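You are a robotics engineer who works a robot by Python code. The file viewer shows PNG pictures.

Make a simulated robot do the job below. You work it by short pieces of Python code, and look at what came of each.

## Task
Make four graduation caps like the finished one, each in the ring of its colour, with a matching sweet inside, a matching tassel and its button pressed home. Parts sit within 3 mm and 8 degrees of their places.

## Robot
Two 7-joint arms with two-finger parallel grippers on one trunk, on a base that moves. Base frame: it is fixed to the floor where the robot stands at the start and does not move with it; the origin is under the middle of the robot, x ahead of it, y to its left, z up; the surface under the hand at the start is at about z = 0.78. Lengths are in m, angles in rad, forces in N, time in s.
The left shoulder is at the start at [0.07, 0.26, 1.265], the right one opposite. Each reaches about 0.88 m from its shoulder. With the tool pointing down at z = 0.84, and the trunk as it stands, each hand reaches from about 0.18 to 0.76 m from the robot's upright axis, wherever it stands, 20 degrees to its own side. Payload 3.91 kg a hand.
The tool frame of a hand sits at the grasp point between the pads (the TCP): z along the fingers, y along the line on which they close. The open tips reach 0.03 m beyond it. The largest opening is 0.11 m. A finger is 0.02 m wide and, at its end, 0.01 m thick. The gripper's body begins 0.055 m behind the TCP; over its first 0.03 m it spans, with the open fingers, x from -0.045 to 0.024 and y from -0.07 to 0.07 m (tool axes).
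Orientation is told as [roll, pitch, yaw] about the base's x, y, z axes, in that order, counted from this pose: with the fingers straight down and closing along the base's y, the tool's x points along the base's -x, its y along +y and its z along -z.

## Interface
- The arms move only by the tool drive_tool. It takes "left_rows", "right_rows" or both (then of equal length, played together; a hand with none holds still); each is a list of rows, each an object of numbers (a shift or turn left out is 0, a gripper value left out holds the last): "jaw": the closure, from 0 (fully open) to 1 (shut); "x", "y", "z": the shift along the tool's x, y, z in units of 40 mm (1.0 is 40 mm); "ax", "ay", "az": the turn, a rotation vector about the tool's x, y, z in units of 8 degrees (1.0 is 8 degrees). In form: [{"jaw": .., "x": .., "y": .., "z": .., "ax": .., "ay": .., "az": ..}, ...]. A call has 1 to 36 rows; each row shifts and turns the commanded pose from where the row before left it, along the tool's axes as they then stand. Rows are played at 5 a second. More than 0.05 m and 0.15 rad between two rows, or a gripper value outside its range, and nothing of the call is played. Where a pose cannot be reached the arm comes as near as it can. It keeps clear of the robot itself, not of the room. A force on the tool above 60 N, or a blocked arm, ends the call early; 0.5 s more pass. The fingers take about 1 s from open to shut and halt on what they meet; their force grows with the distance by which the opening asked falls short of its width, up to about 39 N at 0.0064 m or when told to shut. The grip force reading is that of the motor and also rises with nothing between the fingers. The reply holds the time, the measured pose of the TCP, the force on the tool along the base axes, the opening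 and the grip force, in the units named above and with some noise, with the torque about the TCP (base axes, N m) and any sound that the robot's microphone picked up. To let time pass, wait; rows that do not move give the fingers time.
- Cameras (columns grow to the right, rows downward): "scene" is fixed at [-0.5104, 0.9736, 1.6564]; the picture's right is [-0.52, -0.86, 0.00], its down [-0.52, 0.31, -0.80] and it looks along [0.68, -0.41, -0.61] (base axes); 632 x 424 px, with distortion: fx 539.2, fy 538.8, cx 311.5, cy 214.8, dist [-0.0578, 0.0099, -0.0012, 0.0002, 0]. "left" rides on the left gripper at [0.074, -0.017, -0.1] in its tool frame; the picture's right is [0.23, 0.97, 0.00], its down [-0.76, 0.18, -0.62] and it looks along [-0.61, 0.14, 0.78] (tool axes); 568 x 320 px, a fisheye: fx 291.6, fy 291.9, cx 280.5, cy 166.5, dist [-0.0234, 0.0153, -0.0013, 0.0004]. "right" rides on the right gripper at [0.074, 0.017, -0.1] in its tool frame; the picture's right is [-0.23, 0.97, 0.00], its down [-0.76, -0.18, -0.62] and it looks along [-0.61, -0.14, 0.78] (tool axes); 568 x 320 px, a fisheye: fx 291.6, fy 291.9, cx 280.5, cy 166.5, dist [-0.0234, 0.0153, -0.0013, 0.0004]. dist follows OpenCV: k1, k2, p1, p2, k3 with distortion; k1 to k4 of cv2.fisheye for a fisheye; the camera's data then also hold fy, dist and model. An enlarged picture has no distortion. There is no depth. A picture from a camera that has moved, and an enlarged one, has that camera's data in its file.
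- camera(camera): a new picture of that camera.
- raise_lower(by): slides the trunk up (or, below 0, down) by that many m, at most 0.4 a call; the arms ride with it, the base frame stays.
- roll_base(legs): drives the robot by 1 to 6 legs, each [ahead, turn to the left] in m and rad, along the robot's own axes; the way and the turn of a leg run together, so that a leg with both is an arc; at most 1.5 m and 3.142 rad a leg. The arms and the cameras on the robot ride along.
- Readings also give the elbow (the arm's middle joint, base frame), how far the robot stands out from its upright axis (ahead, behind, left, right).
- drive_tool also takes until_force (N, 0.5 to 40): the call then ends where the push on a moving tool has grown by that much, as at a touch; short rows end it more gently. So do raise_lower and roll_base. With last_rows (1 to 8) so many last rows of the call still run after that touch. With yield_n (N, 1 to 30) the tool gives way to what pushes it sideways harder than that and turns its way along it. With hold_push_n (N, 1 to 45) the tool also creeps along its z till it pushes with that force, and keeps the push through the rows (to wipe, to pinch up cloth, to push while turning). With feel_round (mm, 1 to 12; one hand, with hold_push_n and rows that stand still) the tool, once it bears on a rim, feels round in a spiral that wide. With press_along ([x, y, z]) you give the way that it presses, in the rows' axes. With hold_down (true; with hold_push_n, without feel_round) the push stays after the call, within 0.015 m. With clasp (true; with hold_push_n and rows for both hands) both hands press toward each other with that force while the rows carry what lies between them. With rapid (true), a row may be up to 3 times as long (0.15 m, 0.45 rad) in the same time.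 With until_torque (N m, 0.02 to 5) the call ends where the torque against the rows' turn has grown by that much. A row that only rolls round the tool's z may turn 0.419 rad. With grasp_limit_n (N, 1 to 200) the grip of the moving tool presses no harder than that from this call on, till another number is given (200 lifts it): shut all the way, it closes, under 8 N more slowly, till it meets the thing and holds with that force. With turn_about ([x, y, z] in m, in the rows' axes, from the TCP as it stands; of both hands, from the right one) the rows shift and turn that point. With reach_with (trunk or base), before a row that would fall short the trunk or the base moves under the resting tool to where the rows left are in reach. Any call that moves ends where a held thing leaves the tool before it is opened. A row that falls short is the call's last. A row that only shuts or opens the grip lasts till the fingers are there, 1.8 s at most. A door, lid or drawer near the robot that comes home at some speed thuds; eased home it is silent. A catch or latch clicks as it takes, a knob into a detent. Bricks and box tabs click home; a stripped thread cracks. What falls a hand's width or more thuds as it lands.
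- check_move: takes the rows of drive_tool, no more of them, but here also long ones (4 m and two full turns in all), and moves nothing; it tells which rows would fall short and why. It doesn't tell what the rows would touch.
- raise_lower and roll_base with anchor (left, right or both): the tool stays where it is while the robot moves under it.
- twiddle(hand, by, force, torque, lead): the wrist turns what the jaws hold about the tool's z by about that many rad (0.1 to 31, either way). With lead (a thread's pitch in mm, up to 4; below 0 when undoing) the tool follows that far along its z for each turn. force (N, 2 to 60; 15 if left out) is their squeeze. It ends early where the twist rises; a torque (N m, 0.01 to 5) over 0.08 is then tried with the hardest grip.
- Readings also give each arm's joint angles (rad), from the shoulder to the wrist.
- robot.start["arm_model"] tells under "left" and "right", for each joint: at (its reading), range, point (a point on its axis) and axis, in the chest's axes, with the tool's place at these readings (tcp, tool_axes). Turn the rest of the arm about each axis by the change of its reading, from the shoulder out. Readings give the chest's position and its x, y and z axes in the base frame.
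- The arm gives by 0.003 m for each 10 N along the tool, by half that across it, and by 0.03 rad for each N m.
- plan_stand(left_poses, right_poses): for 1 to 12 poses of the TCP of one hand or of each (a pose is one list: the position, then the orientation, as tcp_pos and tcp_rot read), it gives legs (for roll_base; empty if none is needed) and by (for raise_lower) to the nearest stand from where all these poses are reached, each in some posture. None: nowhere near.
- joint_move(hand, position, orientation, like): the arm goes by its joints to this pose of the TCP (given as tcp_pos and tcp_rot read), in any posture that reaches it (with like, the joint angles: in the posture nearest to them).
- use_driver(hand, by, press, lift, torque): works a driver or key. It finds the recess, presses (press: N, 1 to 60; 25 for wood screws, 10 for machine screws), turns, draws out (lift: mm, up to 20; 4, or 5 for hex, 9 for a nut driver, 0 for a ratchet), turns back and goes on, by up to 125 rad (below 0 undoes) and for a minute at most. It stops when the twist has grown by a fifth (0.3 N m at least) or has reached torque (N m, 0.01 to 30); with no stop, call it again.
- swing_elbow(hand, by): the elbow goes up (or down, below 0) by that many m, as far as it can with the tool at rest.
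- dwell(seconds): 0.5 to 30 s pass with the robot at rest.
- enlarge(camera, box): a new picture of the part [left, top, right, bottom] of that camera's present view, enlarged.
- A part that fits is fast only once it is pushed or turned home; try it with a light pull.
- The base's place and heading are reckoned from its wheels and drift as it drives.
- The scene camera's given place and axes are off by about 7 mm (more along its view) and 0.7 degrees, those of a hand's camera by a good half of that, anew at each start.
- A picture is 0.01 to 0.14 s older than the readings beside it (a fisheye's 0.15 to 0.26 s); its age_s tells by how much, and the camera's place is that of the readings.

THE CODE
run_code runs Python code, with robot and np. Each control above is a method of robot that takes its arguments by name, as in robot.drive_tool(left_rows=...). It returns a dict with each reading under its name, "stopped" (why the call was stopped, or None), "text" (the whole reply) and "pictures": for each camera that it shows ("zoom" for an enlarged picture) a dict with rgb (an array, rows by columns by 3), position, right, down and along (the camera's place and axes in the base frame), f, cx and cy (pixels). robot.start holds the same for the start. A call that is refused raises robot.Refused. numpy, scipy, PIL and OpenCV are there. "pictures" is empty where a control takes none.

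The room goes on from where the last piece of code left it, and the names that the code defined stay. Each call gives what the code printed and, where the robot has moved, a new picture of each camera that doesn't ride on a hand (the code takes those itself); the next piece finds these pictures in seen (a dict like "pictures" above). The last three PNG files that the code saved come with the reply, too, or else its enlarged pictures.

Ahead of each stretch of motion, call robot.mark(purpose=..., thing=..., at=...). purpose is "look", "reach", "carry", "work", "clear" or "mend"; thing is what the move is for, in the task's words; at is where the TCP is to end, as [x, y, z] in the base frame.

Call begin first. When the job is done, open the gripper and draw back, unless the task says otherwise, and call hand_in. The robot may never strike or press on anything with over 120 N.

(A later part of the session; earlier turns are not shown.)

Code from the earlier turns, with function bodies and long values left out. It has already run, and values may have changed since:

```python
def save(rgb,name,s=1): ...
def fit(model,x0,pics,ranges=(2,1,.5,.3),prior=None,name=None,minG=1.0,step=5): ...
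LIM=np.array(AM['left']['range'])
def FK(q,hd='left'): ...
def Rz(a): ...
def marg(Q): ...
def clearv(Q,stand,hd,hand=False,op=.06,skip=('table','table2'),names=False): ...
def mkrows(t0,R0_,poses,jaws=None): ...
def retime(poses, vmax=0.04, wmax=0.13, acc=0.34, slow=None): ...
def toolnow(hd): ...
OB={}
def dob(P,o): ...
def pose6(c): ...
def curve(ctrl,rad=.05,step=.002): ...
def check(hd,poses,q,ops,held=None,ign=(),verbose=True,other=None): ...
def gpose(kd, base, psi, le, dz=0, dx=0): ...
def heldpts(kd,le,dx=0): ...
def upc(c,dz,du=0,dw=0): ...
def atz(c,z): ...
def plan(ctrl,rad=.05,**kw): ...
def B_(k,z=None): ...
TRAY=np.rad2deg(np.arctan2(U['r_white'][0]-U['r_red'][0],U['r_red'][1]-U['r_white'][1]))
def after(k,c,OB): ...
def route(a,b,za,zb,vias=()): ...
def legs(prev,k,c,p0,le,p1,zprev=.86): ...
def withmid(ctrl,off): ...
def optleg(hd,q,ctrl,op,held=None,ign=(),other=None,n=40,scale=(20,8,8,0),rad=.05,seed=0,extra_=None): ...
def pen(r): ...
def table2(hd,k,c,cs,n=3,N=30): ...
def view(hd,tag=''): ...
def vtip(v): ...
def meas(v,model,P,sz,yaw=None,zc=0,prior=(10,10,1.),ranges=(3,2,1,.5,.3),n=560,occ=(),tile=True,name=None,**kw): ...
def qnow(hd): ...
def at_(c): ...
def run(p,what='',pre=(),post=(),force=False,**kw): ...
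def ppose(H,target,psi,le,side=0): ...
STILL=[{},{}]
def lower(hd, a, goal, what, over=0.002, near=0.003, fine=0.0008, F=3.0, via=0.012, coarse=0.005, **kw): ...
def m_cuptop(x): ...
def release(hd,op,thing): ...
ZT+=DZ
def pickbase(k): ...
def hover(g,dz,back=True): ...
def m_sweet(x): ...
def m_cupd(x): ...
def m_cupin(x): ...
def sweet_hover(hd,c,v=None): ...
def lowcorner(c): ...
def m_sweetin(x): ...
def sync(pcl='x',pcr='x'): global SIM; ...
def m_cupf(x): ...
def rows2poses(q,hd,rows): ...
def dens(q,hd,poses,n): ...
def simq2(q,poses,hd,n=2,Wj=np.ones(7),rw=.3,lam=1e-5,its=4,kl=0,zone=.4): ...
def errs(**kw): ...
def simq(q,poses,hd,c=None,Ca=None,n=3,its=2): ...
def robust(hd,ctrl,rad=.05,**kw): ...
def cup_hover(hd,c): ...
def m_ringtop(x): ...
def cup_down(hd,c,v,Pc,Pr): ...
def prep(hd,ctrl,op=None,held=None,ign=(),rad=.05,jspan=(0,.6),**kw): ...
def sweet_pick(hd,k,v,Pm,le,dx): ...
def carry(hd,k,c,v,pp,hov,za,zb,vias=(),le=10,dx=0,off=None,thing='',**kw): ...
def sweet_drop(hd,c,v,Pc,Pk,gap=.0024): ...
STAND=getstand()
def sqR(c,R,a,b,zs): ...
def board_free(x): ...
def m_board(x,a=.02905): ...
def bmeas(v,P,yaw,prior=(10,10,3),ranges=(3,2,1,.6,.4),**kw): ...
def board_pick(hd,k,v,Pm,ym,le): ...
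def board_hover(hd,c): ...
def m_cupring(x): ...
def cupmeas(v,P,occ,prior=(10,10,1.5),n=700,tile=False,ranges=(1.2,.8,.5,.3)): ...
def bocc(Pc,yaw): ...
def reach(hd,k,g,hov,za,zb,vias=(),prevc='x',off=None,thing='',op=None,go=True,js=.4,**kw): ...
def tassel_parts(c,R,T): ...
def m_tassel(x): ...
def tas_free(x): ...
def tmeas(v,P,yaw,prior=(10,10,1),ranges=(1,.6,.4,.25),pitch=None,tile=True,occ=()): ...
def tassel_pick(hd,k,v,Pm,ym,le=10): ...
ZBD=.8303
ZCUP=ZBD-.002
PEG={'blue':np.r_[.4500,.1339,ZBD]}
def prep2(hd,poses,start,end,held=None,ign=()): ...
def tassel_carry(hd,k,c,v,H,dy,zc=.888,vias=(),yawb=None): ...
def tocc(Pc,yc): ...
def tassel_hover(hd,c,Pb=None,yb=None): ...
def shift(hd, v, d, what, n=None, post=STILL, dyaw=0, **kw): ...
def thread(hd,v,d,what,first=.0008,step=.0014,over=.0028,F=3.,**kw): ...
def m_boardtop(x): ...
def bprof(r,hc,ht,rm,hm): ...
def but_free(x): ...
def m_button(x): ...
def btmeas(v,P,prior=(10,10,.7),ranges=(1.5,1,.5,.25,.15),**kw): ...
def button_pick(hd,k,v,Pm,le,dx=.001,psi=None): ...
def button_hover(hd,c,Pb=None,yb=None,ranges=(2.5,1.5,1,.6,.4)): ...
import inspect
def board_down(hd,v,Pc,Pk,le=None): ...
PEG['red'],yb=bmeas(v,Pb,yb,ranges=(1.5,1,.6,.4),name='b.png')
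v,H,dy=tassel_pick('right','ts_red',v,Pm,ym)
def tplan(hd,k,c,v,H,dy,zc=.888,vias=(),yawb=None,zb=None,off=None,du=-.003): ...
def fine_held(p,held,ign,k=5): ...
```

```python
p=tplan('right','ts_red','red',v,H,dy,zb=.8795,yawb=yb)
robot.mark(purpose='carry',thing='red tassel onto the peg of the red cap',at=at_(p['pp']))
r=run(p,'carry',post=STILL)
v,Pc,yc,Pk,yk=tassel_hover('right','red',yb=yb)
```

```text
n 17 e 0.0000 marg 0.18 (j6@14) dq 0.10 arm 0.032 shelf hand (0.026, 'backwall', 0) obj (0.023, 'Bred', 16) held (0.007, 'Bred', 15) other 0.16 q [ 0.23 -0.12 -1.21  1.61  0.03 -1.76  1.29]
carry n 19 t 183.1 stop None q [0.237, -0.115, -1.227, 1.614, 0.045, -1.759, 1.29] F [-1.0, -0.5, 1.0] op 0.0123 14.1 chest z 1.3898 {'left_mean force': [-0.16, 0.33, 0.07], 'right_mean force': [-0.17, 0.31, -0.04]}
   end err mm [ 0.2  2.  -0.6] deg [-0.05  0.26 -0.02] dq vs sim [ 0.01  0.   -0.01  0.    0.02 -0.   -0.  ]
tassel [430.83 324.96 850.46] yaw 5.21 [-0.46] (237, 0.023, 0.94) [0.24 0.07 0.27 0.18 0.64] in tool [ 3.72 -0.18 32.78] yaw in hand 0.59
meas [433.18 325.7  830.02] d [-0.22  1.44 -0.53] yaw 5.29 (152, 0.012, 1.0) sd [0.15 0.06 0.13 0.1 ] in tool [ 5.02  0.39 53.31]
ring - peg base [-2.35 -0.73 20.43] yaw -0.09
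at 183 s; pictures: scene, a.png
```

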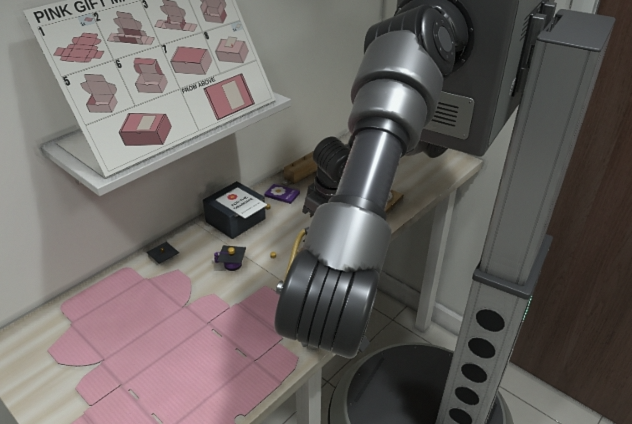

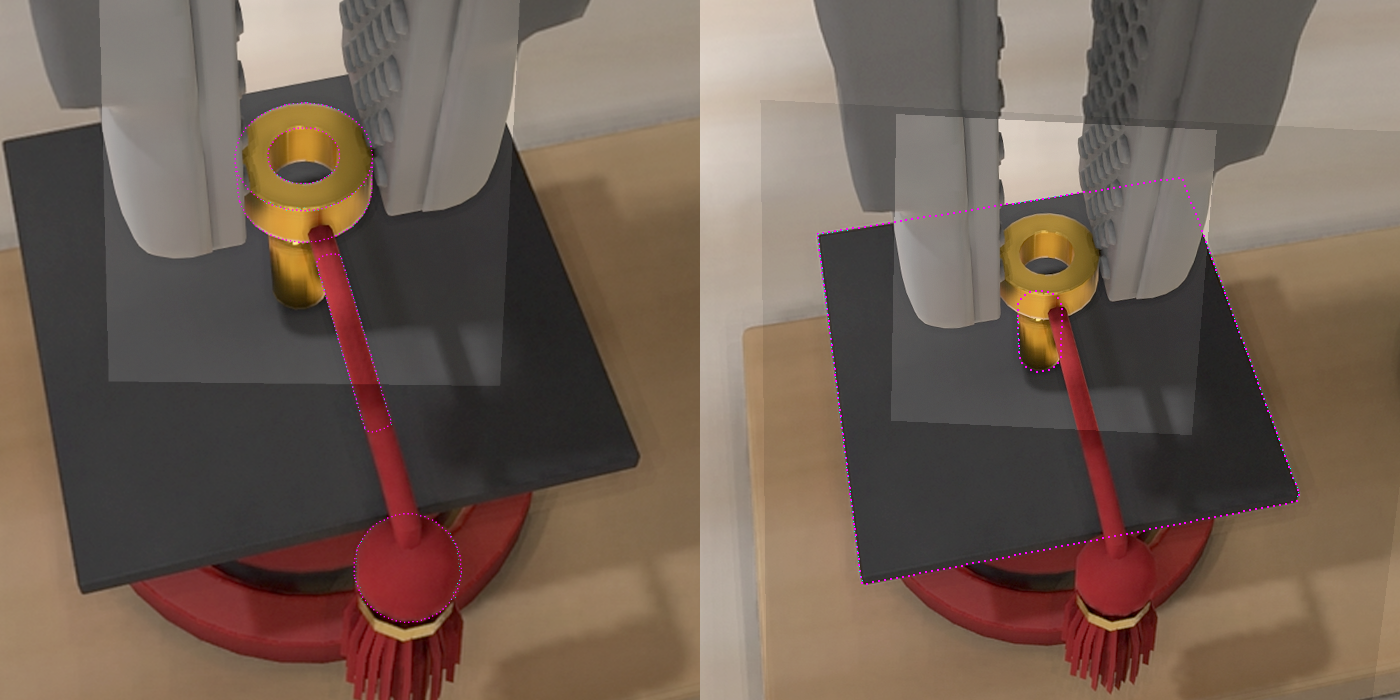

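```python
r=shift('right',v,Pk+[0,0,.014]-Pc,'align')
v,Pc,yc,Pk,yk=tassel_hover('right','red',Pk,yk)
```

```text
align n 4 t 184.0 stop None q [0.237, -0.117, -1.223, 1.59, 0.045, -1.737, 1.285] F [0.8, 0.2, -0.9] op 0.0123 13.8 chest z 1.3898 {'left_mean force': [-0.16, 0.15, -0.23], 'right_mean force': [-0.21, 0.13, 0.16]}
tassel [432.82 325.23 843.69] yaw 5.45 [-0.41] (235, 0.023, 0.91) [0.24 0.07 0.27 0.18 0.65] in tool [ 3.7  -0.16 32.81] yaw in hand 0.68
meas [432.88 324.23 830.3 ] d [-0.3  -1.47  0.28] yaw 5.4 (150, 0.01, 1.0) sd [0.15 0.06 0.12 0.1 ] in tool [ 6.13 -1.15 45.98]
ring - peg base [-0.06  1.   13.39] yaw 0.05
at 184 s; pictures: scene, a.png
```

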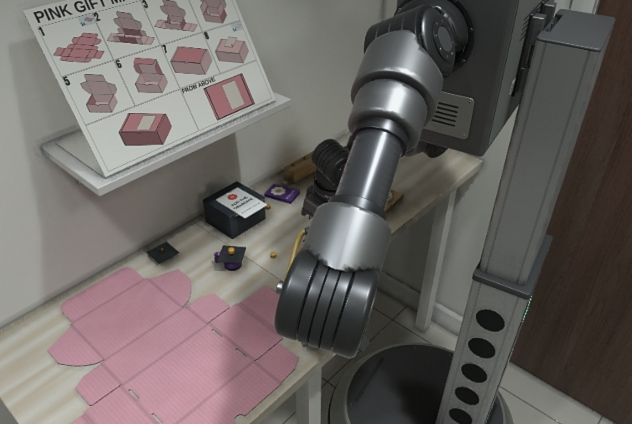

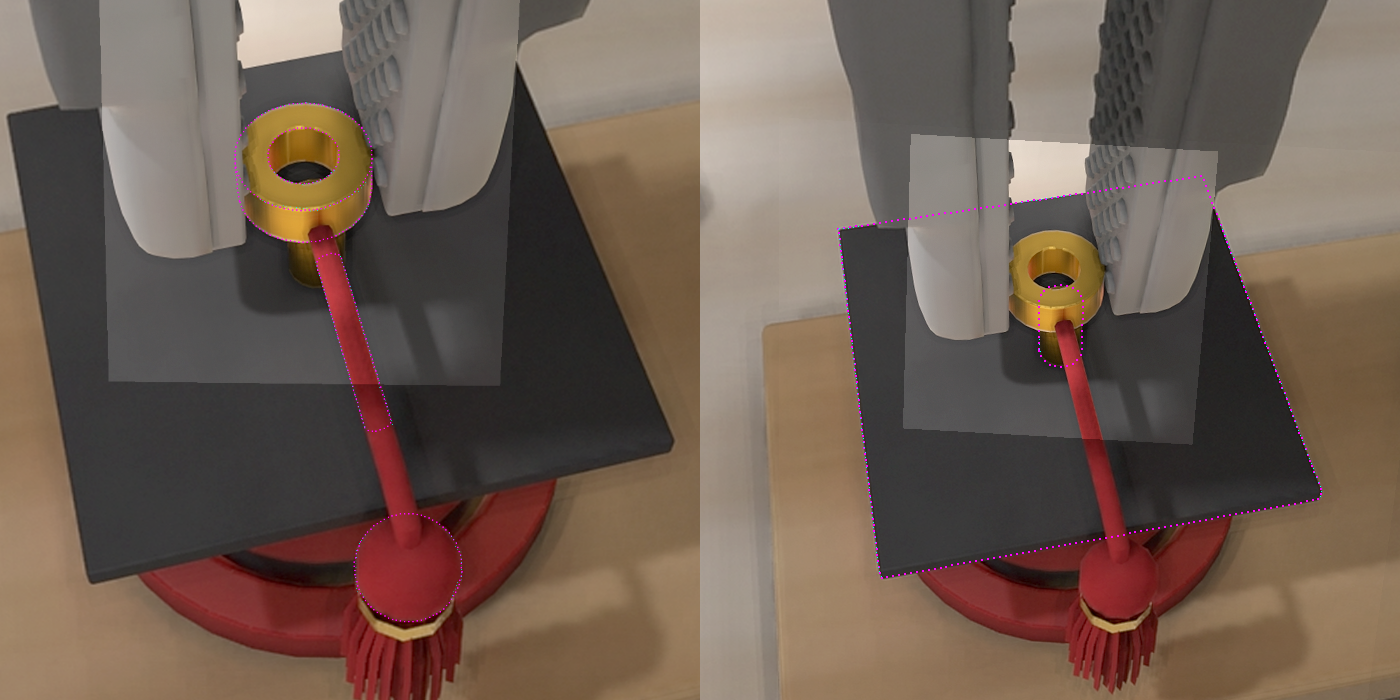

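```python
r=thread('right',v,Pk-Pc,'thread',first=.0002,step=.0013)
v,Pc,yc,Pk,yk=tassel_hover('right','red',Pk,yk)
```

```text
thread n 16 t 187.5 stop stopped in row 15 (right hand): the force on the tool changed by as much as was asked; the commanded pose now lies on the row's line, as far along as the tool got q [0.234, -0.113, -1.227, 1.552, 0.047, -1.695, 1.286] F [0.8, 0.0, 1.3] op 0.0123 14.3 chest z 1.3898 {'stopped in row 15 (right hand)': "the force on the tool changed by as much as was asked; the commanded pose now lies on the row's line, as far along as the tool got"}
   moved [  0.8  -0.6 -14. ] wanted [  0.1  -1.  -13.4]
tassel [433.5  324.58 830.33] yaw 5.49 [-0.8] (223, 0.022, 0.93) [0.23 0.08 0.25 0.19 0.81] in tool [ 3.63 -0.18 32.88] yaw in hand 0.76
meas [432.53 324.25 830.77] d [-0.36  0.02  0.47] yaw 5.4 (143, 0.011, 0.99) sd [0.15 0.06 0.12 0.1 ] in tool [ 4.54 -0.43 32.27]
ring - peg base [ 0.98  0.33 -0.44] yaw 0.09
at 187 s; pictures: scene, a.png
```

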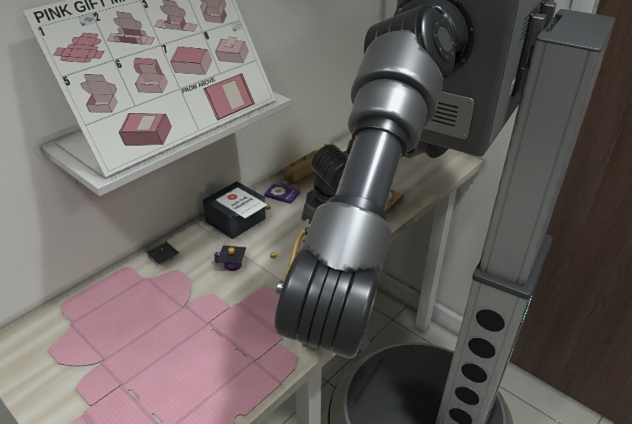

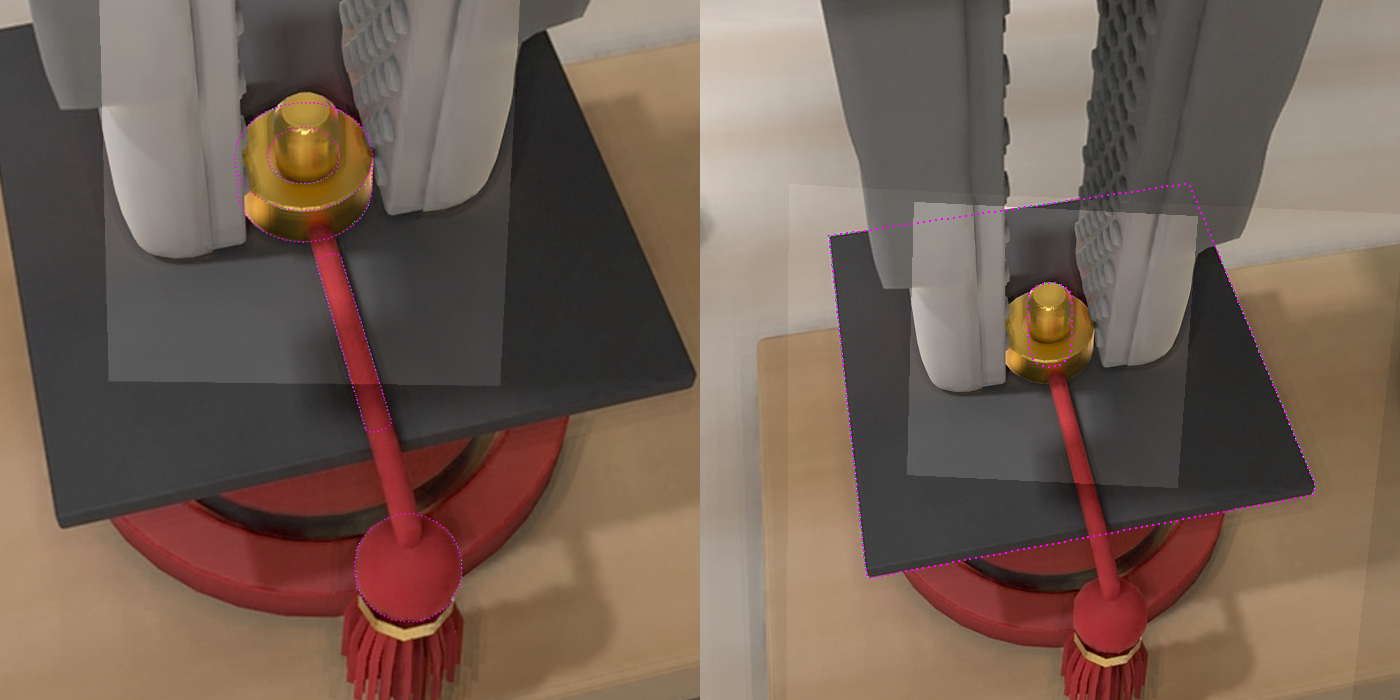

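```python
r=release('right',.03,'red tassel'); after('ts_red','red',OB)
v,Pc,yc,Pk,yk=tassel_hover('right','red',Pk,yk); PEG['red']=Pk; YB={'red':yk,'blue':4.5}
for le in (10,15,20):
    g=gpose('bd',pickbase('bd3'),7.5,le); hov=hover(g,.03)
    try: p=reach('right','bd3',g,hov,.866,.84,prevc='x',go=False,js=.3)
    except AssertionError: print('fail')
```

```text
open n 1 t 188.3 stop None q [0.232, -0.112, -1.227, 1.555, 0.047, -1.696, 1.286] F [-0.2, 0.6, 0.8] op 0.0302 0.0 chest z 1.3898 {'left_mean force': [0.0, -0.12, 0.06], 'right_mean force': [0.21, -0.06, 0.76]}
tassel [434.39 323.91 830.38] yaw 6.95 [-0.79] (237, 0.028, 0.95) [0.24 0.06 0.26 0.21 0.81] in tool [ 3.57  0.71 32.84] yaw in hand 2.27
meas [433.66 323.68 830.72] d [ 1.13 -0.56 -0.05] yaw 5.29 (133, 0.012, 0.99) sd [0.15 0.07 0.14 0.16] in tool [ 4.24  0.54 32.37]
ring - peg base [ 0.73  0.23 -0.35] yaw 1.66
  n 22 e 0.0000 marg 0.21 (j6@2) dq 0.16 arm 0.040 self hand (0.031, 'backwall', 20) obj (0.011, 'Bred', 0) held  other 0.15 q [ 0.29  0.11  0.69  1.35 -0.03 -1.5  -0.61]
  robust [('backwall', 0.055, array([ 0.3,  0.1,  0.7,  1.4, -0. , -1.5, -0.6])), ('backwall', 0.055, array([ 0.3,  0.1,  0.7,  1.4, -0.1, -1.5, -0.6])), ('backwall', 0.055, array([ 0.3,  0.1,  0.7,  1.4,  0. , -1.5, -0.7]))]
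  n 4 e 0.0000 marg 0.51 (j2@0) dq 0.04 arm 0.052 backwall hand (0.028, 'backwall', 2) obj (0.103, 'conf', 3) held  other 0.37 q [ 0.3   0.12  0.69  1.23 -0.03 -1.39 -0.61]
  n 22 e 0.0000 marg 0.21 (j6@2) dq 0.17 arm 0.040 self hand (0.038, 'rightwall', 20) obj (0.011, 'Bred', 0) held  other 0.15 q [ 0.28  0.05  0.8   1.41 -0.08 -1.44 -0.66]
  robust [('rightwall', 0.057, array([ 0.3,  0. ,  0.8,  1.4, -0.1, -1.4, -0.7])), ('rightwall', 0.057, array([ 0.3,  0.1,  0.8,  1.4, -0.1, -1.4, -0.6])), ('rightwall', 0.057, array([ 0.3,  0. ,  0.8,  1.4, -0. , -1.4, -0.7]))]
  n 4 e 0.0000 marg 0.45 (j2@0) dq 0.04 arm 0.058 rightwall hand (0.036, 'backwall', 2) obj (0.098, 'conf', 3) held  other 0.37 q [ 0.29  0.06  0.79  1.29 -0.08 -1.34 -0.66]
  n 22 e 0.0000 marg 0.22 (j6@2) dq 0.18 arm 0.040 self hand (0.036, 'rightwall', 21) obj (0.011, 'Bred', 0) held  other 0.15 q [ 0.28 -0.01  0.92  1.45 -0.19 -1.39 -0.69]
  robust [('rightwall', 0.055, array([ 0.3, -0. ,  0.9,  1.5, -0.2, -1.4, -0.7])), ('rightwall', 0.055, array([ 0.3, -0. ,  0.9,  1.4, -0.2, -1.4, -0.6])), ('rightwall', 0.055, array([ 0.3, -0. ,  0.9,  1.5, -0.1, -1.4, -0.7]))]
  n 4 e 0.0000 marg 0.40 (j2@0) dq 0.04 arm 0.055 rightwall hand (0.037, 'rightwall', 0) obj (0.093, 'conf', 3) held  other 0.37 q [ 0.28  0.02  0.9   1.33 -0.17 -1.28 -0.68]
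at 188 s; pictures: scene, a.png
```

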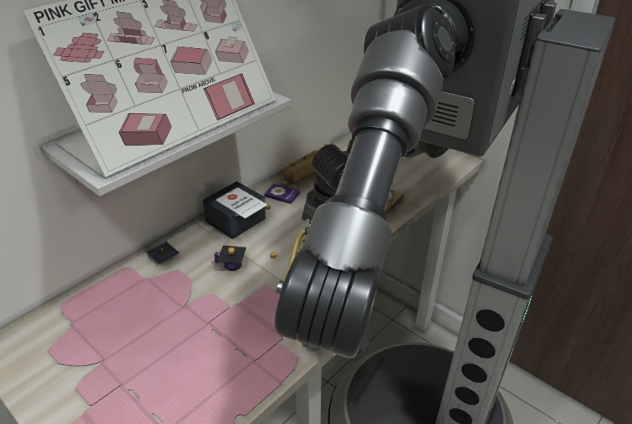

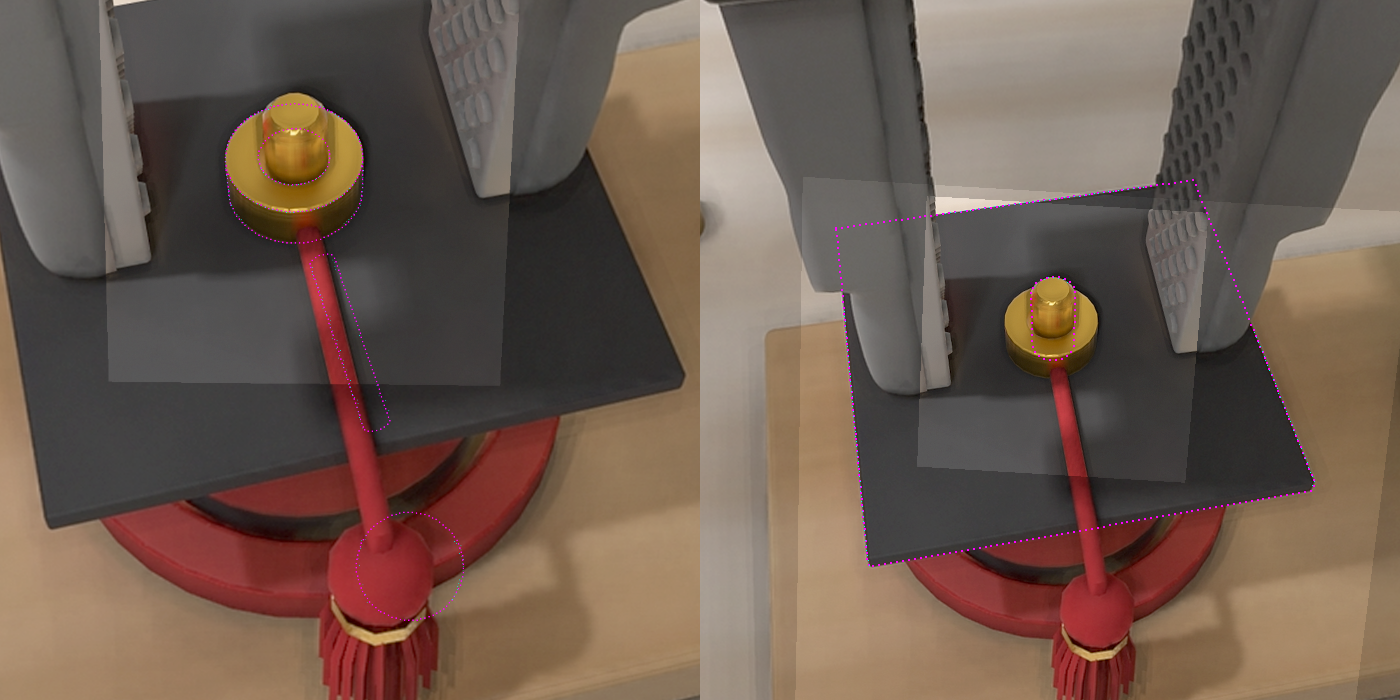

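```python
Pc,yc=tmeas(v,Pk+[.0005,0,0],yk-2.5,pitch=4,prior=(10,10,.5),ranges=(1.5,1,.6,.4,.25),tile=False); save(fit.ims[0],'a.png',.8); print(yc-yk)
```

```text
tassel [434.32 323.92 830.47] yaw 3.00 [-0.77] (299, 0.021, 0.98) [0.28 0.07 0.32 0.14 0.83] in tool [ 3.63  0.72 32.74] yaw in hand -1.68
-2.2967498594028193
at 188 s; pictures: a.png
```

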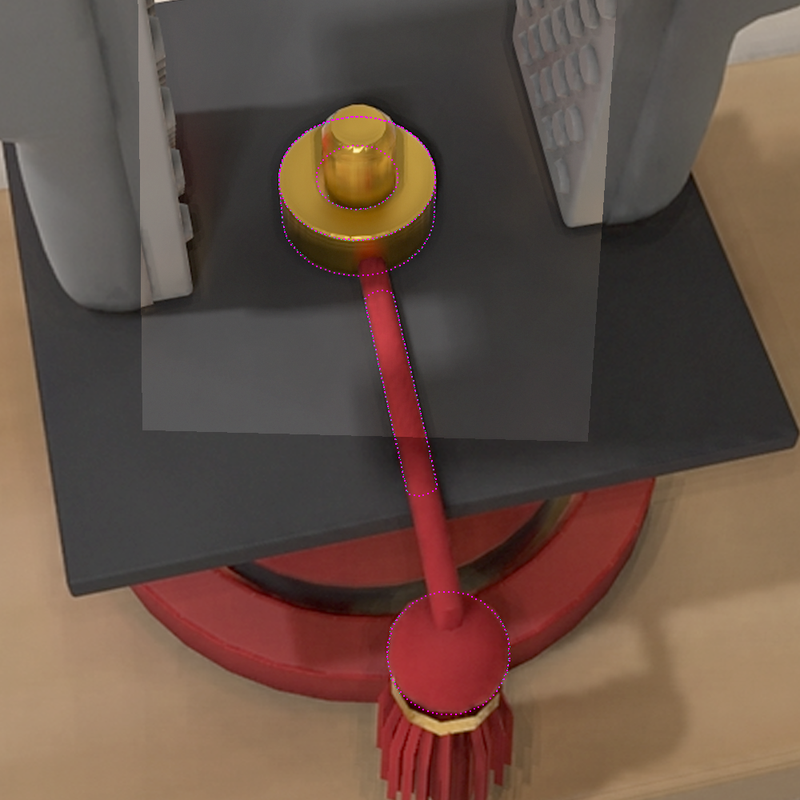

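```python
g=gpose('bd',pickbase('bd3'),7.5,15); hov=hover(g,.03)
r=reach('right','bd3',g,hov,.866,.84,prevc='x',js=.3,thing='board for the white cap')
vR=view('right'); PmR,ymR=bmeas(vR,B_('bd3',ZT+.0097),7.5,name='b.png')
v=view('left'); Pm=meas(v,m_sweet,pickbase('sw_white'),.045,zc=.008,prior=(10,10,1),name='a.png'); print(vtip(v),qnow('left'))
```

```text
n 22 e 0.0000 marg 0.21 (j6@2) dq 0.17 arm 0.040 self hand (0.038, 'rightwall', 20) obj (0.011, 'Bred', 0) held  other 0.15 q [ 0.28  0.05  0.8   1.41 -0.08 -1.44 -0.66]
  robust [('rightwall', 0.057, array([ 0.3,  0. ,  0.8,  1.4, -0.1, -1.4, -0.7])), ('rightwall', 0.057, array([ 0.3,  0.1,  0.8,  1.4, -0.1, -1.4, -0.6])), ('rightwall', 0.057, array([ 0.3,  0. ,  0.8,  1.4, -0. , -1.4, -0.7]))]
  n 4 e 0.0000 marg 0.45 (j2@0) dq 0.04 arm 0.058 rightwall hand (0.036, 'backwall', 2) obj (0.098, 'conf', 3) held  other 0.37 q [ 0.29  0.06  0.79  1.29 -0.08 -1.34 -0.66]
reach n 24 t 193.2 stop None q [0.278, 0.045, 0.799, 1.407, -0.08, -1.442, -0.668] F [-0.7, -0.3, 0.4] op 0.0759 0.0 chest z 1.3898 {'left_mean force': [0.14, 0.14, -0.02], 'right_mean force': [0.5, -0.13, -0.07]}
   end err mm [ 0.  -0.7 -2.2] deg [ 0.11 -0.02  0.05] dq vs sim [-0.   -0.    0.   -0.    0.    0.   -0.01]
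meas [ 715.11 -248.31  789.07] d [-2.23  0.39  1.57] yaw 7.21 (244, 0.011, 0.98) sd [0.13 0.05 0.12 0.08] in tool [ 4.    1.73 50.87]
meas [255.63 540.8  778.93] d [ 2.31 -1.13  1.13] yaw None (192, 0.038, 0.92) sd [0.28 0.05 0.31] in tool [ 4.35 -0.89 64.63]
[  0.2486   0.5441   0.813  -19.8116  19.9633   0.209 ] [-0.501  1.152 -0.88   2.131  0.14  -0.677  0.689]
at 193 s; pictures: scene, b.png, a.png
```

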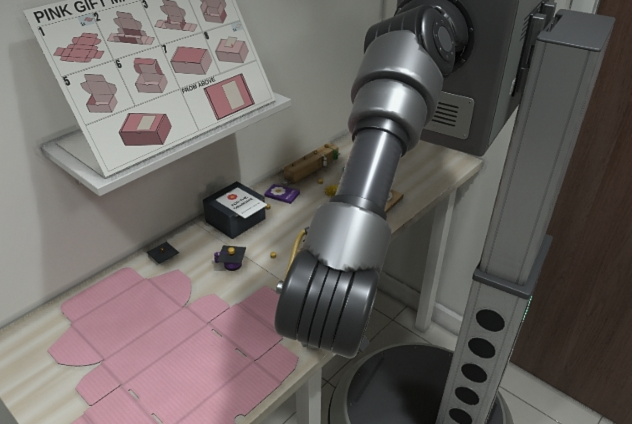

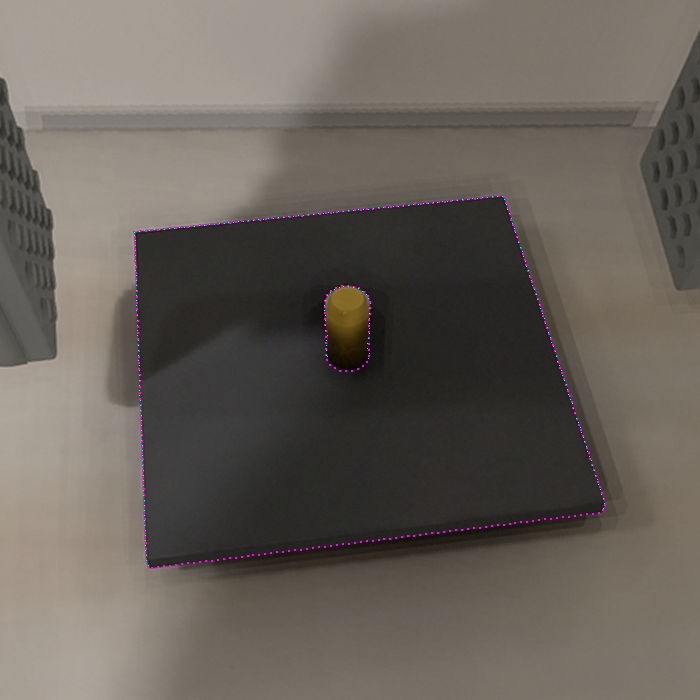

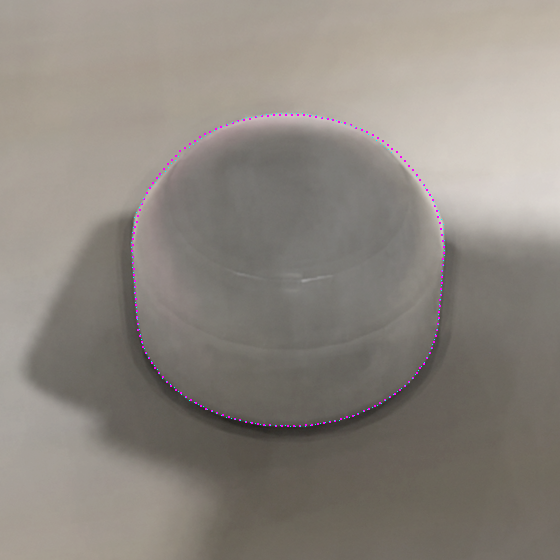

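```python
gS=gpose('sw',Pm,vtip(v)[3],20,dx=.003); t,R=pose6(gS); Hs=(Pm-t)@R
r0=check('left',plan([vtip(v),gS],vmax=.02),qnow('left'),.044,None,('sw_white',))
def ckm(hd,poses):
    t,R=toolnow(hd); rows=mkrows(t,R,poses); return robot.check_move(**{hd+'_rows':rows[:36]})['text'].split('\n')[0][:200]
for py in (-35,-50,-65):
    pp=ppose(Hs,B_('r_white',ZCUP+.001),py,20); hv=upc(pp,.014)
    for vias in ([],[(.37,.33,.862),(.40,.14,.868)]):
        ps=plan(route(gS,hv,.85,.868 if not vias else hv[2]+.012,vias),.05,vmax=.035); print(py,vias)
        r1=check('left',ps,r0['Q'][-1],.025,heldpts('sw',20,.003),('sw_white',)); print('    ',ckm('left',[pose6(gS)]+ps+[pose6(pp)]))
```

```text
n 4 e 0.0000 marg 0.40 (j4@0) dq 0.03 arm 0.120 table2 hand (0.337, 'shelf', 0) obj (0.187, 'tray', 3) held  other 0.37 q [-0.44  1.08 -0.89  2.03  0.08 -0.65  0.7 ]
-35 []
  n 20 e 0.0006 marg 0.00 (j5@15) dq 1.27 arm -0.051 self hand (0.173, 'shelf', 14) obj (0.017, 'Pblue', 15) held (0.015, 'Cwhite', 19) other 0.02 q [-0.05 -0.4  -1.17  1.4   1.12 -1.21 -0.78]
     left hand would fall short: row 11, 12, 13, 14, 15, 16, 17, 18, 19 (row 11: the arm would meet the robot's body; short by 0.009 m and 0.0 rad; the last pose is in reach with the trunk moved by -0.55 m
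-35 [(0.37, 0.33, 0.862), (0.4, 0.14, 0.868)]
  n 20 e 0.0103 marg 0.01 (j2@19) dq 1.05 arm 0.029 shelf hand (0.179, 'shelf', 13) obj (0.018, 'Cwhite', 19) held (0.015, 'Cwhite', 19) other 0.03 q [ 0.94 -0.39 -1.97  1.4  -1.09 -0.84  2.46]
     left hand would fall short: row 12, 14 (row 12: joint 5, 7 at its end (1 is at the shoulder); short by 0.012 m and 0.0 rad; the last pose is in reach with the trunk moved by -0.55 m; with reach_with t
-50 []
  n 20 e 0.0001 marg 0.19 (j4@5) dq 0.46 arm 0.020 self hand (0.168, 'shelf', 13) obj (0.015, 'Pblue', 15) held (0.015, 'Cwhite', 19) other 0.03 q [ 0.31 -0.18 -1.19  1.48 -0.8  -1.34  0.99]
     left hand would fall short: row 19 (row 19: the arm would meet the robot's body; short by 0.024 m and 0.017 rad; the last pose is in reach with the trunk moved by -0.5 m; with reach_with the robot loo
-50 [(0.37, 0.33, 0.862), (0.4, 0.14, 0.868)]
  n 20 e 0.0000 marg 0.00 (j5@9) dq 0.56 arm 0.040 shelf hand (0.172, 'shelf', 13) obj (0.018, 'Cwhite', 19) held (0.015, 'Cwhite', 19) other 0.04 q [ 0.89 -0.3  -1.87  1.44 -1.02 -0.83  2.04]
     every row is in reach
-65 []
  n 20 e 0.0000 marg 0.01 (j5@11) dq 0.51 arm 0.041 self hand (0.155, 'shelf', 15) obj (0.014, 'Pblue', 15) held (0.015, 'Cwhite', 19) other 0.05 q [ 0.74 -0.22 -1.64  1.42 -1.06 -0.87  1.53]
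     every row is in reach
-65 [(0.37, 0.33, 0.862), (0.4, 0.14, 0.868)]
  n 20 e 0.0000 marg 0.01 (j5@12) dq 0.36 arm 0.043 self hand (0.165, 'shelf', 16) obj (0.018, 'Cwhite', 19) held (0.015, 'Cwhite', 19) other 0.05 q [ 0.77 -0.22 -1.67  1.43 -1.05 -0.85  1.56]
     every row is in reach
at 193 s; pictures: scene
```

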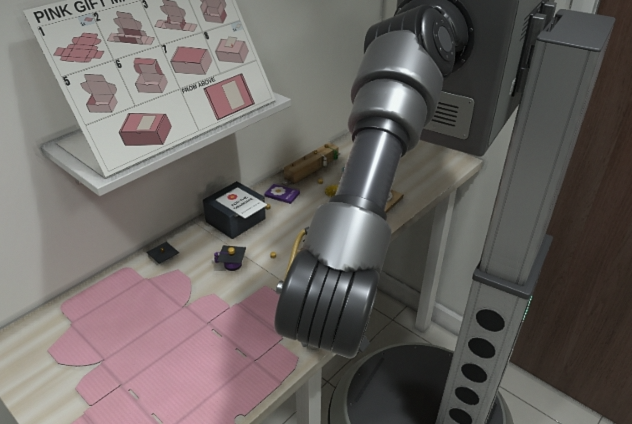

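```python
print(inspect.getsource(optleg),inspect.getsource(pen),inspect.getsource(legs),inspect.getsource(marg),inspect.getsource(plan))
sync('x','x')
import time as _t; t0=_t.time()
out=table2('left','sw_white','white',[(p0,le,p1) for p0,le in ((-20,20),(-20,12),(-35,20),(-35,12)) for p1 in (-50,-70)],n=6); print(_t.time()-t0)
```

```text
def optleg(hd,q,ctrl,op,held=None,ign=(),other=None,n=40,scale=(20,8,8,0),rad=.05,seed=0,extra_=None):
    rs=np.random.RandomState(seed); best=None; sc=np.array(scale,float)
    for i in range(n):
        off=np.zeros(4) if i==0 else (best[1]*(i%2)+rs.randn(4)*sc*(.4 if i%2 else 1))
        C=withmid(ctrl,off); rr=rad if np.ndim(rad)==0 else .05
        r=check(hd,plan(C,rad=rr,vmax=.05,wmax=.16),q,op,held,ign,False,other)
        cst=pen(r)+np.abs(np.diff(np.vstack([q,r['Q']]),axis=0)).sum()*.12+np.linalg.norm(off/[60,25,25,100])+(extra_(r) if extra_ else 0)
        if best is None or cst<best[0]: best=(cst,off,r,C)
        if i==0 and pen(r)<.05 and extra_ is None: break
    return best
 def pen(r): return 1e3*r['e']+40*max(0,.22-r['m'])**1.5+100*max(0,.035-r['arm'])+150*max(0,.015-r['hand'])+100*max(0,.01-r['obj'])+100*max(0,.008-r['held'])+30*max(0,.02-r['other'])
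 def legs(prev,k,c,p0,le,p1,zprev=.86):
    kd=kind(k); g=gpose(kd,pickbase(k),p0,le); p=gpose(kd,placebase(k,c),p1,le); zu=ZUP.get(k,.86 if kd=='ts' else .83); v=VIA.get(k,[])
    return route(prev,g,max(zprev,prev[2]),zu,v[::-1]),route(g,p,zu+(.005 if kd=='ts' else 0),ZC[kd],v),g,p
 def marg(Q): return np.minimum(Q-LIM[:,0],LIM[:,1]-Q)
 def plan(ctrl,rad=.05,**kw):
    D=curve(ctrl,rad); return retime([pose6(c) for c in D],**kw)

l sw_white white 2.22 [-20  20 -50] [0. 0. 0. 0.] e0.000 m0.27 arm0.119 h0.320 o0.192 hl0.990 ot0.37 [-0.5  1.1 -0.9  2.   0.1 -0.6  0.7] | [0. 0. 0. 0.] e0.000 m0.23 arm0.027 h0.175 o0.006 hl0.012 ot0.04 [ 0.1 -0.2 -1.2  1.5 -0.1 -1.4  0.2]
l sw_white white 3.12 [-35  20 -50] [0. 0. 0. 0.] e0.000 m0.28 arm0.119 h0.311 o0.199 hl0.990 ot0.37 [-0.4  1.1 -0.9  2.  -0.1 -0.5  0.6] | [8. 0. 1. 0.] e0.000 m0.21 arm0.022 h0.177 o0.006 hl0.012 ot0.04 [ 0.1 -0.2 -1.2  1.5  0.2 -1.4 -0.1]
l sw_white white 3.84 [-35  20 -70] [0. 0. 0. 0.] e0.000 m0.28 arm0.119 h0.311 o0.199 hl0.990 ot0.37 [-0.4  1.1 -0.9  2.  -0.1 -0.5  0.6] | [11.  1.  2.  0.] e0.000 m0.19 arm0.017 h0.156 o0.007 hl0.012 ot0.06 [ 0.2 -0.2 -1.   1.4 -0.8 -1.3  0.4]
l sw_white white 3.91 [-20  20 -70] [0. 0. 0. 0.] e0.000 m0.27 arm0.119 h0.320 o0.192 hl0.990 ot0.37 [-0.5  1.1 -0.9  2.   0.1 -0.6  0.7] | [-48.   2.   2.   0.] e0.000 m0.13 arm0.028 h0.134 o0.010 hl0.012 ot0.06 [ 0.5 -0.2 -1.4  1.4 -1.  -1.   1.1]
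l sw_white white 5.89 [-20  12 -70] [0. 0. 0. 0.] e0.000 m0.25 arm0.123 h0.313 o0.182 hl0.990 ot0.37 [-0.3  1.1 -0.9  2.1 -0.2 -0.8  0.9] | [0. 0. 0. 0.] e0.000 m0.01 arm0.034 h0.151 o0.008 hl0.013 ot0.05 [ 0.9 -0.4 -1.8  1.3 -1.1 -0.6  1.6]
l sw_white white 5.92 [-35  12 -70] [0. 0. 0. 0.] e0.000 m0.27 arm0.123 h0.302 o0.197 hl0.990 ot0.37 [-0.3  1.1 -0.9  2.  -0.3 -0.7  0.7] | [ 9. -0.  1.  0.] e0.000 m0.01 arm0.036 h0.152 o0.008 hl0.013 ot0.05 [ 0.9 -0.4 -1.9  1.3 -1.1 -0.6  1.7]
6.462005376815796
at 193 s; pictures: none, as the robot has not moved
```

```python
def sw_ctrl(x,g0):
    # x: via1(u,yaw,lean,side), via2(u,yaw,lean,side), end yaw
    pp=ppose(Hs,B_('r_white',ZCUP+.001),x[8],g0[4]); hv=upc(pp,.014)
    g0=np.r_[g0,np.zeros(6-len(g0))]
    v1=np.r_[x[0],.37,.862,x[1],x[2],x[3]]; v2=np.r_[x[4],.18,.872,x[5],x[6],x[7]]
    return [g0,atz(g0,.83),v1,v2,atz(hv,.87),hv],pp
def evalx(x,verbose=False):
    C,pp=sw_ctrl(x,gS); ps=plan(C,.05,vmax=.035); q0=r0['Q'][-1]
    r=check('left',ps,q0,.025,heldpts('sw',20,.003),('sw_white',),verbose)
    tt,RR,P,A=FK(q0,'left'); nv=np.linalg.svd(np.vstack([np.cross(A,tt-P).T,.3*A.T]))[2][-1]; c=0
    for s,n in ((.06,3),(-.06,1)):
        Q,e=simq(q0+s*nv,ps,'left',np.array(STAND)[[0,1,3]],Rz(STAND[2]),n=n); c+=np.abs(Q[-1]-r['Q'][-1]).max()+40*max(0,.18-marg(Q).min())**1.5
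    dQ=np.abs(np.diff(np.vstack([q0,r['Q']]),axis=0))
    return pen(r)+c+dQ.sum()*.15+3*max(0,dQ.max()-.22)+len(ps)*.05+60*max(0,.04-r['arm']),r,ps,pp
rs=np.random.RandomState(1); sc=np.array([.03,12,5,5,.03,12,5,5,8])
best=[]
t0=_t.time()
for x0 in ([.33,-30,20,0,.41,-40,20,0,-50],[.36,-30,25,0,.45,-40,25,0,-50]):
    x=np.array(x0,float); cb=evalx(x)[0]; s=1
    for i in range(220):
        xn=x+rs.randn(9)*sc*s*(rs.rand(9)<.5); c=evalx(xn)[0]
        if c<cb: cb,x=c,xn
        if i in (80,150): s*=.55
        if _t.time()-t0>100: break
    best.append((cb,x)); c,r,ps,pp=evalx(x,True); print(round(cb,2),x.round(3),ckm('left',[pose6(gS)]+ps+[pose6(pp)]),_t.time()-t0)
```

```text
n 21 e 0.0000 marg 0.23 (j4@6) dq 0.10 arm 0.026 self hand (0.115, 'shelf', 14) obj (0.018, 'Cwhite', 20) held (0.015, 'Cwhite', 20) other 0.03 q [ 0.18 -0.17 -1.22  1.54 -0.12 -1.42  0.4 ]
3.69 [  0.299 -44.565  31.564  -3.41    0.521 -47.985  30.183   9.878 -45.156] left hand would fall short: row 20, 21 (row 20: the arm would meet the robot's body; short by 0.007 m and 0.017 rad; the last pose is in reach with the trunk moved by -0.55 m; with reach_with the robo 29.211780786514282
  n 21 e 0.0000 marg 0.23 (j4@6) dq 0.10 arm 0.026 self hand (0.126, 'shelf', 14) obj (0.018, 'Cwhite', 20) held (0.015, 'Cwhite', 20) other 0.03 q [ 0.21 -0.17 -1.27  1.53 -0.13 -1.42  0.53]
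3.55 [  0.37  -26.402  23.437   1.651   0.496 -26.165  28.999  -3.441 -40.98 ] left hand would fall short: row 20, 21 (row 20: the arm would meet the robot's body; short by 0.008 m and 0.017 rad; the last pose is in reach with the trunk moved by -0.6 m; with reach_with the robot 59.7360782623291
at 193 s; pictures: scene
```

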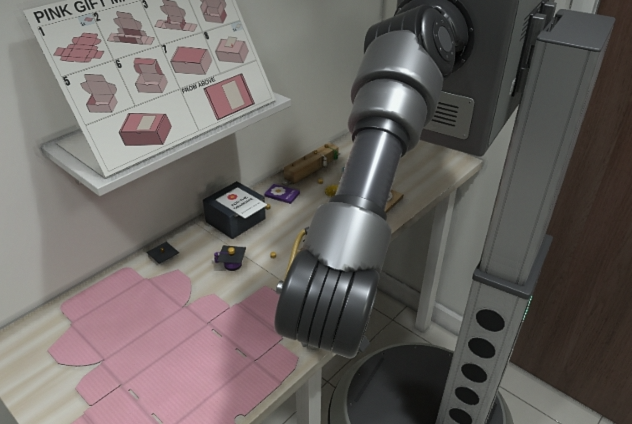

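```python
print(LIM.T); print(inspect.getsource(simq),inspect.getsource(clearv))
c3=np.array(STAND)[[0,1,3]]; Rc=Rz(STAND[2])
def nullfam(hd,q,pose,steps=25,ds=.08):
    out=[]
    for sg in (1,-1):
        qq=q.copy(); prev=None
        for i in range(steps):
            tt,RR,P,A=FK(qq,hd); nv=np.linalg.svd(np.vstack([np.cross(A,tt-P).T,.3*A.T]))[2][-1]
            if prev is None: nv=nv*sg*np.sign(nv[2])
            elif nv@prev<0: nv=-nv
            prev=nv; Q,e=simq(qq+ds*nv,[pose,pose],hd,c3,Rc); qq=Q[-1]
            if e[-1]>5e-4 or marg(Q[-1:]).min()<.01: break
            out.append(qq)
    return np.array(out)
qe=np.array([0.18,-0.17,-1.22,1.54,-0.12,-1.42,0.4])
for le in (20,27,34):
  for py in (-20,-35,-50,-65,-80):
    pose=pose6(gpose('sw',B_('r_white',ZCUP+.008),py,le,dx=.003))
    Q,e=simq(qe,plan([gpose('sw',B_('r_white',ZCUP+.008),-45,20),gpose('sw',B_('r_white',ZCUP+.008),py,le,dx=.003)])+[pose]*2,'left',c3,Rc)
    F=nullfam('left',Q[-1],pose); 
    if not len(F): print(le,py,'none'); continue
    F=F[np.argsort(F[:,2])]; d=clearv(F,STAND,'left',names=True); m=marg(F).min(1); ok=m>.15
    if ok.any(): i=np.argmax(np.where(ok,d['self'],-1)); print(le,py,'self %.3f'%d['self'][i],'shelf %.3f'%d['shelf'][i],'m %.2f'%m[i],F[i].round(2),' range self',d['self'][ok].min().round(3))
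```

```text
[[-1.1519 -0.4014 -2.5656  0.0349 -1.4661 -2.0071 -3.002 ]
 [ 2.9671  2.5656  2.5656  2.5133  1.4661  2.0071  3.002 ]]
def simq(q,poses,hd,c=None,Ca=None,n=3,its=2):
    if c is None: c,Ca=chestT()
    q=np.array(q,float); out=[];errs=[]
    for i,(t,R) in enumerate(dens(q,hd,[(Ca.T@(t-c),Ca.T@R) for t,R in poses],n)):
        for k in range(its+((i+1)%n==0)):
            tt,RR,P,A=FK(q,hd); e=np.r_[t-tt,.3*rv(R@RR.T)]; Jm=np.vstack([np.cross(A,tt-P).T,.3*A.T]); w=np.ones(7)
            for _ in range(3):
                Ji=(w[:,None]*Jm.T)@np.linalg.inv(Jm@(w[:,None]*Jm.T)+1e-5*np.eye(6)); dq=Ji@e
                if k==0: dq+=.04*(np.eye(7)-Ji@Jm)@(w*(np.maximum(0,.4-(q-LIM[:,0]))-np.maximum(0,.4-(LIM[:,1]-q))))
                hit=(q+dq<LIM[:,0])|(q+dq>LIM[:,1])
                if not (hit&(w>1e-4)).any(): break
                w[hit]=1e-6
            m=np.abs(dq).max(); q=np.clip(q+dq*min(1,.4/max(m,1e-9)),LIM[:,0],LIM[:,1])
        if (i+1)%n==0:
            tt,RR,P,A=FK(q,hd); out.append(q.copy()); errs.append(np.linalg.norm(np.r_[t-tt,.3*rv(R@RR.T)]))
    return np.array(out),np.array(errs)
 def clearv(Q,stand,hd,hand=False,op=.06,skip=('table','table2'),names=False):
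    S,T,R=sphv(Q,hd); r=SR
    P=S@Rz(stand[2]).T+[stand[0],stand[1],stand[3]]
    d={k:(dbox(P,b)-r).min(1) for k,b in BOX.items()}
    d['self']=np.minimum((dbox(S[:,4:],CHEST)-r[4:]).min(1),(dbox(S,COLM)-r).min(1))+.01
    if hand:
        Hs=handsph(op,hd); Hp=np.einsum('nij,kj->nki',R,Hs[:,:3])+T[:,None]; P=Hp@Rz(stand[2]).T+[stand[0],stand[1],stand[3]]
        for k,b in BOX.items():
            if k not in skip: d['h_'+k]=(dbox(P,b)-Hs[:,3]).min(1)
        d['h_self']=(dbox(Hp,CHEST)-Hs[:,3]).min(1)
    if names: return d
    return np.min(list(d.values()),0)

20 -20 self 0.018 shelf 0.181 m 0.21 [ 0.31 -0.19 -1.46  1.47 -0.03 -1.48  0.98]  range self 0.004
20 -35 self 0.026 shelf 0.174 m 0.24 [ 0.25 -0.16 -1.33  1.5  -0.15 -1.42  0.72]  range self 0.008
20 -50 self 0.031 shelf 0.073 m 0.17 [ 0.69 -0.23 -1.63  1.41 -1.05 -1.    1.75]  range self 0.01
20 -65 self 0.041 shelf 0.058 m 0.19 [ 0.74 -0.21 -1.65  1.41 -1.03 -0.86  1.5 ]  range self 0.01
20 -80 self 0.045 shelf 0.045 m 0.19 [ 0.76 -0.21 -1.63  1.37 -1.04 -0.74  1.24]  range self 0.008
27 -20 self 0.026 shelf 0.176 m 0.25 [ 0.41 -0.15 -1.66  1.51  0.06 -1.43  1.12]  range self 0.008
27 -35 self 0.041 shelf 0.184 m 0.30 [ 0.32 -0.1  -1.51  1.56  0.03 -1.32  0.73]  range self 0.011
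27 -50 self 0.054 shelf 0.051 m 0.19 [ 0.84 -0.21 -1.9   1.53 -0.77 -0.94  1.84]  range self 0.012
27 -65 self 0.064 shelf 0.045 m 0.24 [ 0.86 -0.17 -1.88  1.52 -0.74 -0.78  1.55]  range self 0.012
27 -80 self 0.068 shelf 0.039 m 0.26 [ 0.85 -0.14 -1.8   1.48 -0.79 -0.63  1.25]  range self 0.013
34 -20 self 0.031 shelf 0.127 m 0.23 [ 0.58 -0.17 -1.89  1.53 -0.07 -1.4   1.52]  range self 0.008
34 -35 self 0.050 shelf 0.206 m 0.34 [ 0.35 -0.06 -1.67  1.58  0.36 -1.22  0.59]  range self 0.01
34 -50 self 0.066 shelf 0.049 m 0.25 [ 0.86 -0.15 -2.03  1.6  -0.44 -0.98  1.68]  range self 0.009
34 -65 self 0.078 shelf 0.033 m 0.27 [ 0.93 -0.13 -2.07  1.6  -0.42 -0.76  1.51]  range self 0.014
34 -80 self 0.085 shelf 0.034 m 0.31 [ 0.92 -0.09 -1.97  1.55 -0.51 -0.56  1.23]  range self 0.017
at 193 s; pictures: none, as the robot has not moved
```

```python
aL=vtip(v)
def setup(p0,le):
    global gS,Hs,r0
    gS=gpose('sw',Pm,p0,le,dx=.003); t,R=pose6(gS); Hs=(Pm-t)@R
    r0=check('left',plan([aL,hover(gS,.014),gS],vmax=.018),qnow('left'),.044,None,('sw_white',))
def evalx(x,verbose=False):
    C,pp=sw_ctrl(x,gS); ps=plan(C,.05,vmax=.035); q0=r0['Q'][-1]
    r=check('left',ps,q0,.025,heldpts('sw',gS[4],.003),('sw_white',),verbose)
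    tt,RR,P,A=FK(q0,'left'); nv=np.linalg.svd(np.vstack([np.cross(A,tt-P).T,.3*A.T]))[2][-1]; c=0
    for s,n in ((.06,3),(-.06,1)):
        Q,e=simq(q0+s*nv,ps,'left',np.array(STAND)[[0,1,3]],Rz(STAND[2]),n=n); c+=np.abs(Q[-1]-r['Q'][-1]).max()+40*max(0,.18-marg(Q).min())**1.5
    dQ=np.abs(np.diff(np.vstack([q0,r['Q']]),axis=0))
    return pen(r)+c+dQ.sum()*.15+3*max(0,dQ.max()-.22)+len(ps)*.05+150*max(0,.047-r['arm'])+np.linalg.norm(x[[3,7]])*.02+np.linalg.norm(x[[2,6]]-gS[4])*.02,r,ps,pp
res=[]; t0=_t.time()
for p0,le in ((-20,29),(-20,33)):
    setup(p0,le); x=np.array([.35,-28,le,0,.45,-38,le,0,-45],float); cb=evalx(x)[0]; s=1; print(cb)
    for i in range(200):
        xn=x+rs.randn(9)*sc*s*(rs.rand(9)<.5); c=evalx(xn)[0]
        if c<cb: cb,x=c,xn
        if i in (80,150): s*=.55
    res.append((p0,le,cb,x)); c,r,ps,pp=evalx(x,True); print(round(cb,2),x.round(3),ckm('left',[pose6(gS)]+ps+[pose6(pp)]),_t.time()-t0)
```

```text
n 5 e 0.0000 marg 0.40 (j4@0) dq 0.10 arm 0.114 table2 hand (0.34, 'shelf', 0) obj (0.188, 'tray', 4) held  other 0.37 q [-0.54  1.07 -0.88  1.97  0.28 -0.43  0.57]
3.5333100069693213
  n 20 e 0.0000 marg 0.23 (j4@7) dq 0.10 arm 0.048 self hand (0.176, 'shelf', 16) obj (0.018, 'Cwhite', 19) held (0.015, 'Cwhite', 19) other 0.05 q [ 0.16 -0.08 -1.19  1.61 -0.24 -1.23  0.32]
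1.87 [  0.339 -38.124  28.771   0.438   0.382 -52.151  29.532   0.143 -54.906] every row is in reach 28.499497652053833
  n 5 e 0.0000 marg 0.40 (j4@0) dq 0.15 arm 0.111 table2 hand (0.34, 'shelf', 0) obj (0.189, 'tray', 4) held  other 0.37 q [-0.57  1.06 -0.88  1.93  0.34 -0.32  0.54]
2.9450179738680013
  n 20 e 0.0000 marg 0.28 (j4@7) dq 0.09 arm 0.055 self hand (0.171, 'shelf', 14) obj (0.018, 'Cwhite', 19) held (0.015, 'Cwhite', 19) other 0.06 q [ 0.11 -0.06 -1.17  1.64 -0.16 -1.15  0.19]
1.88 [  0.388 -30.93   34.175   1.274   0.397 -50.046  32.42   -0.069 -56.132] every row is in reach 53.198779821395874
at 193 s; pictures: scene
```

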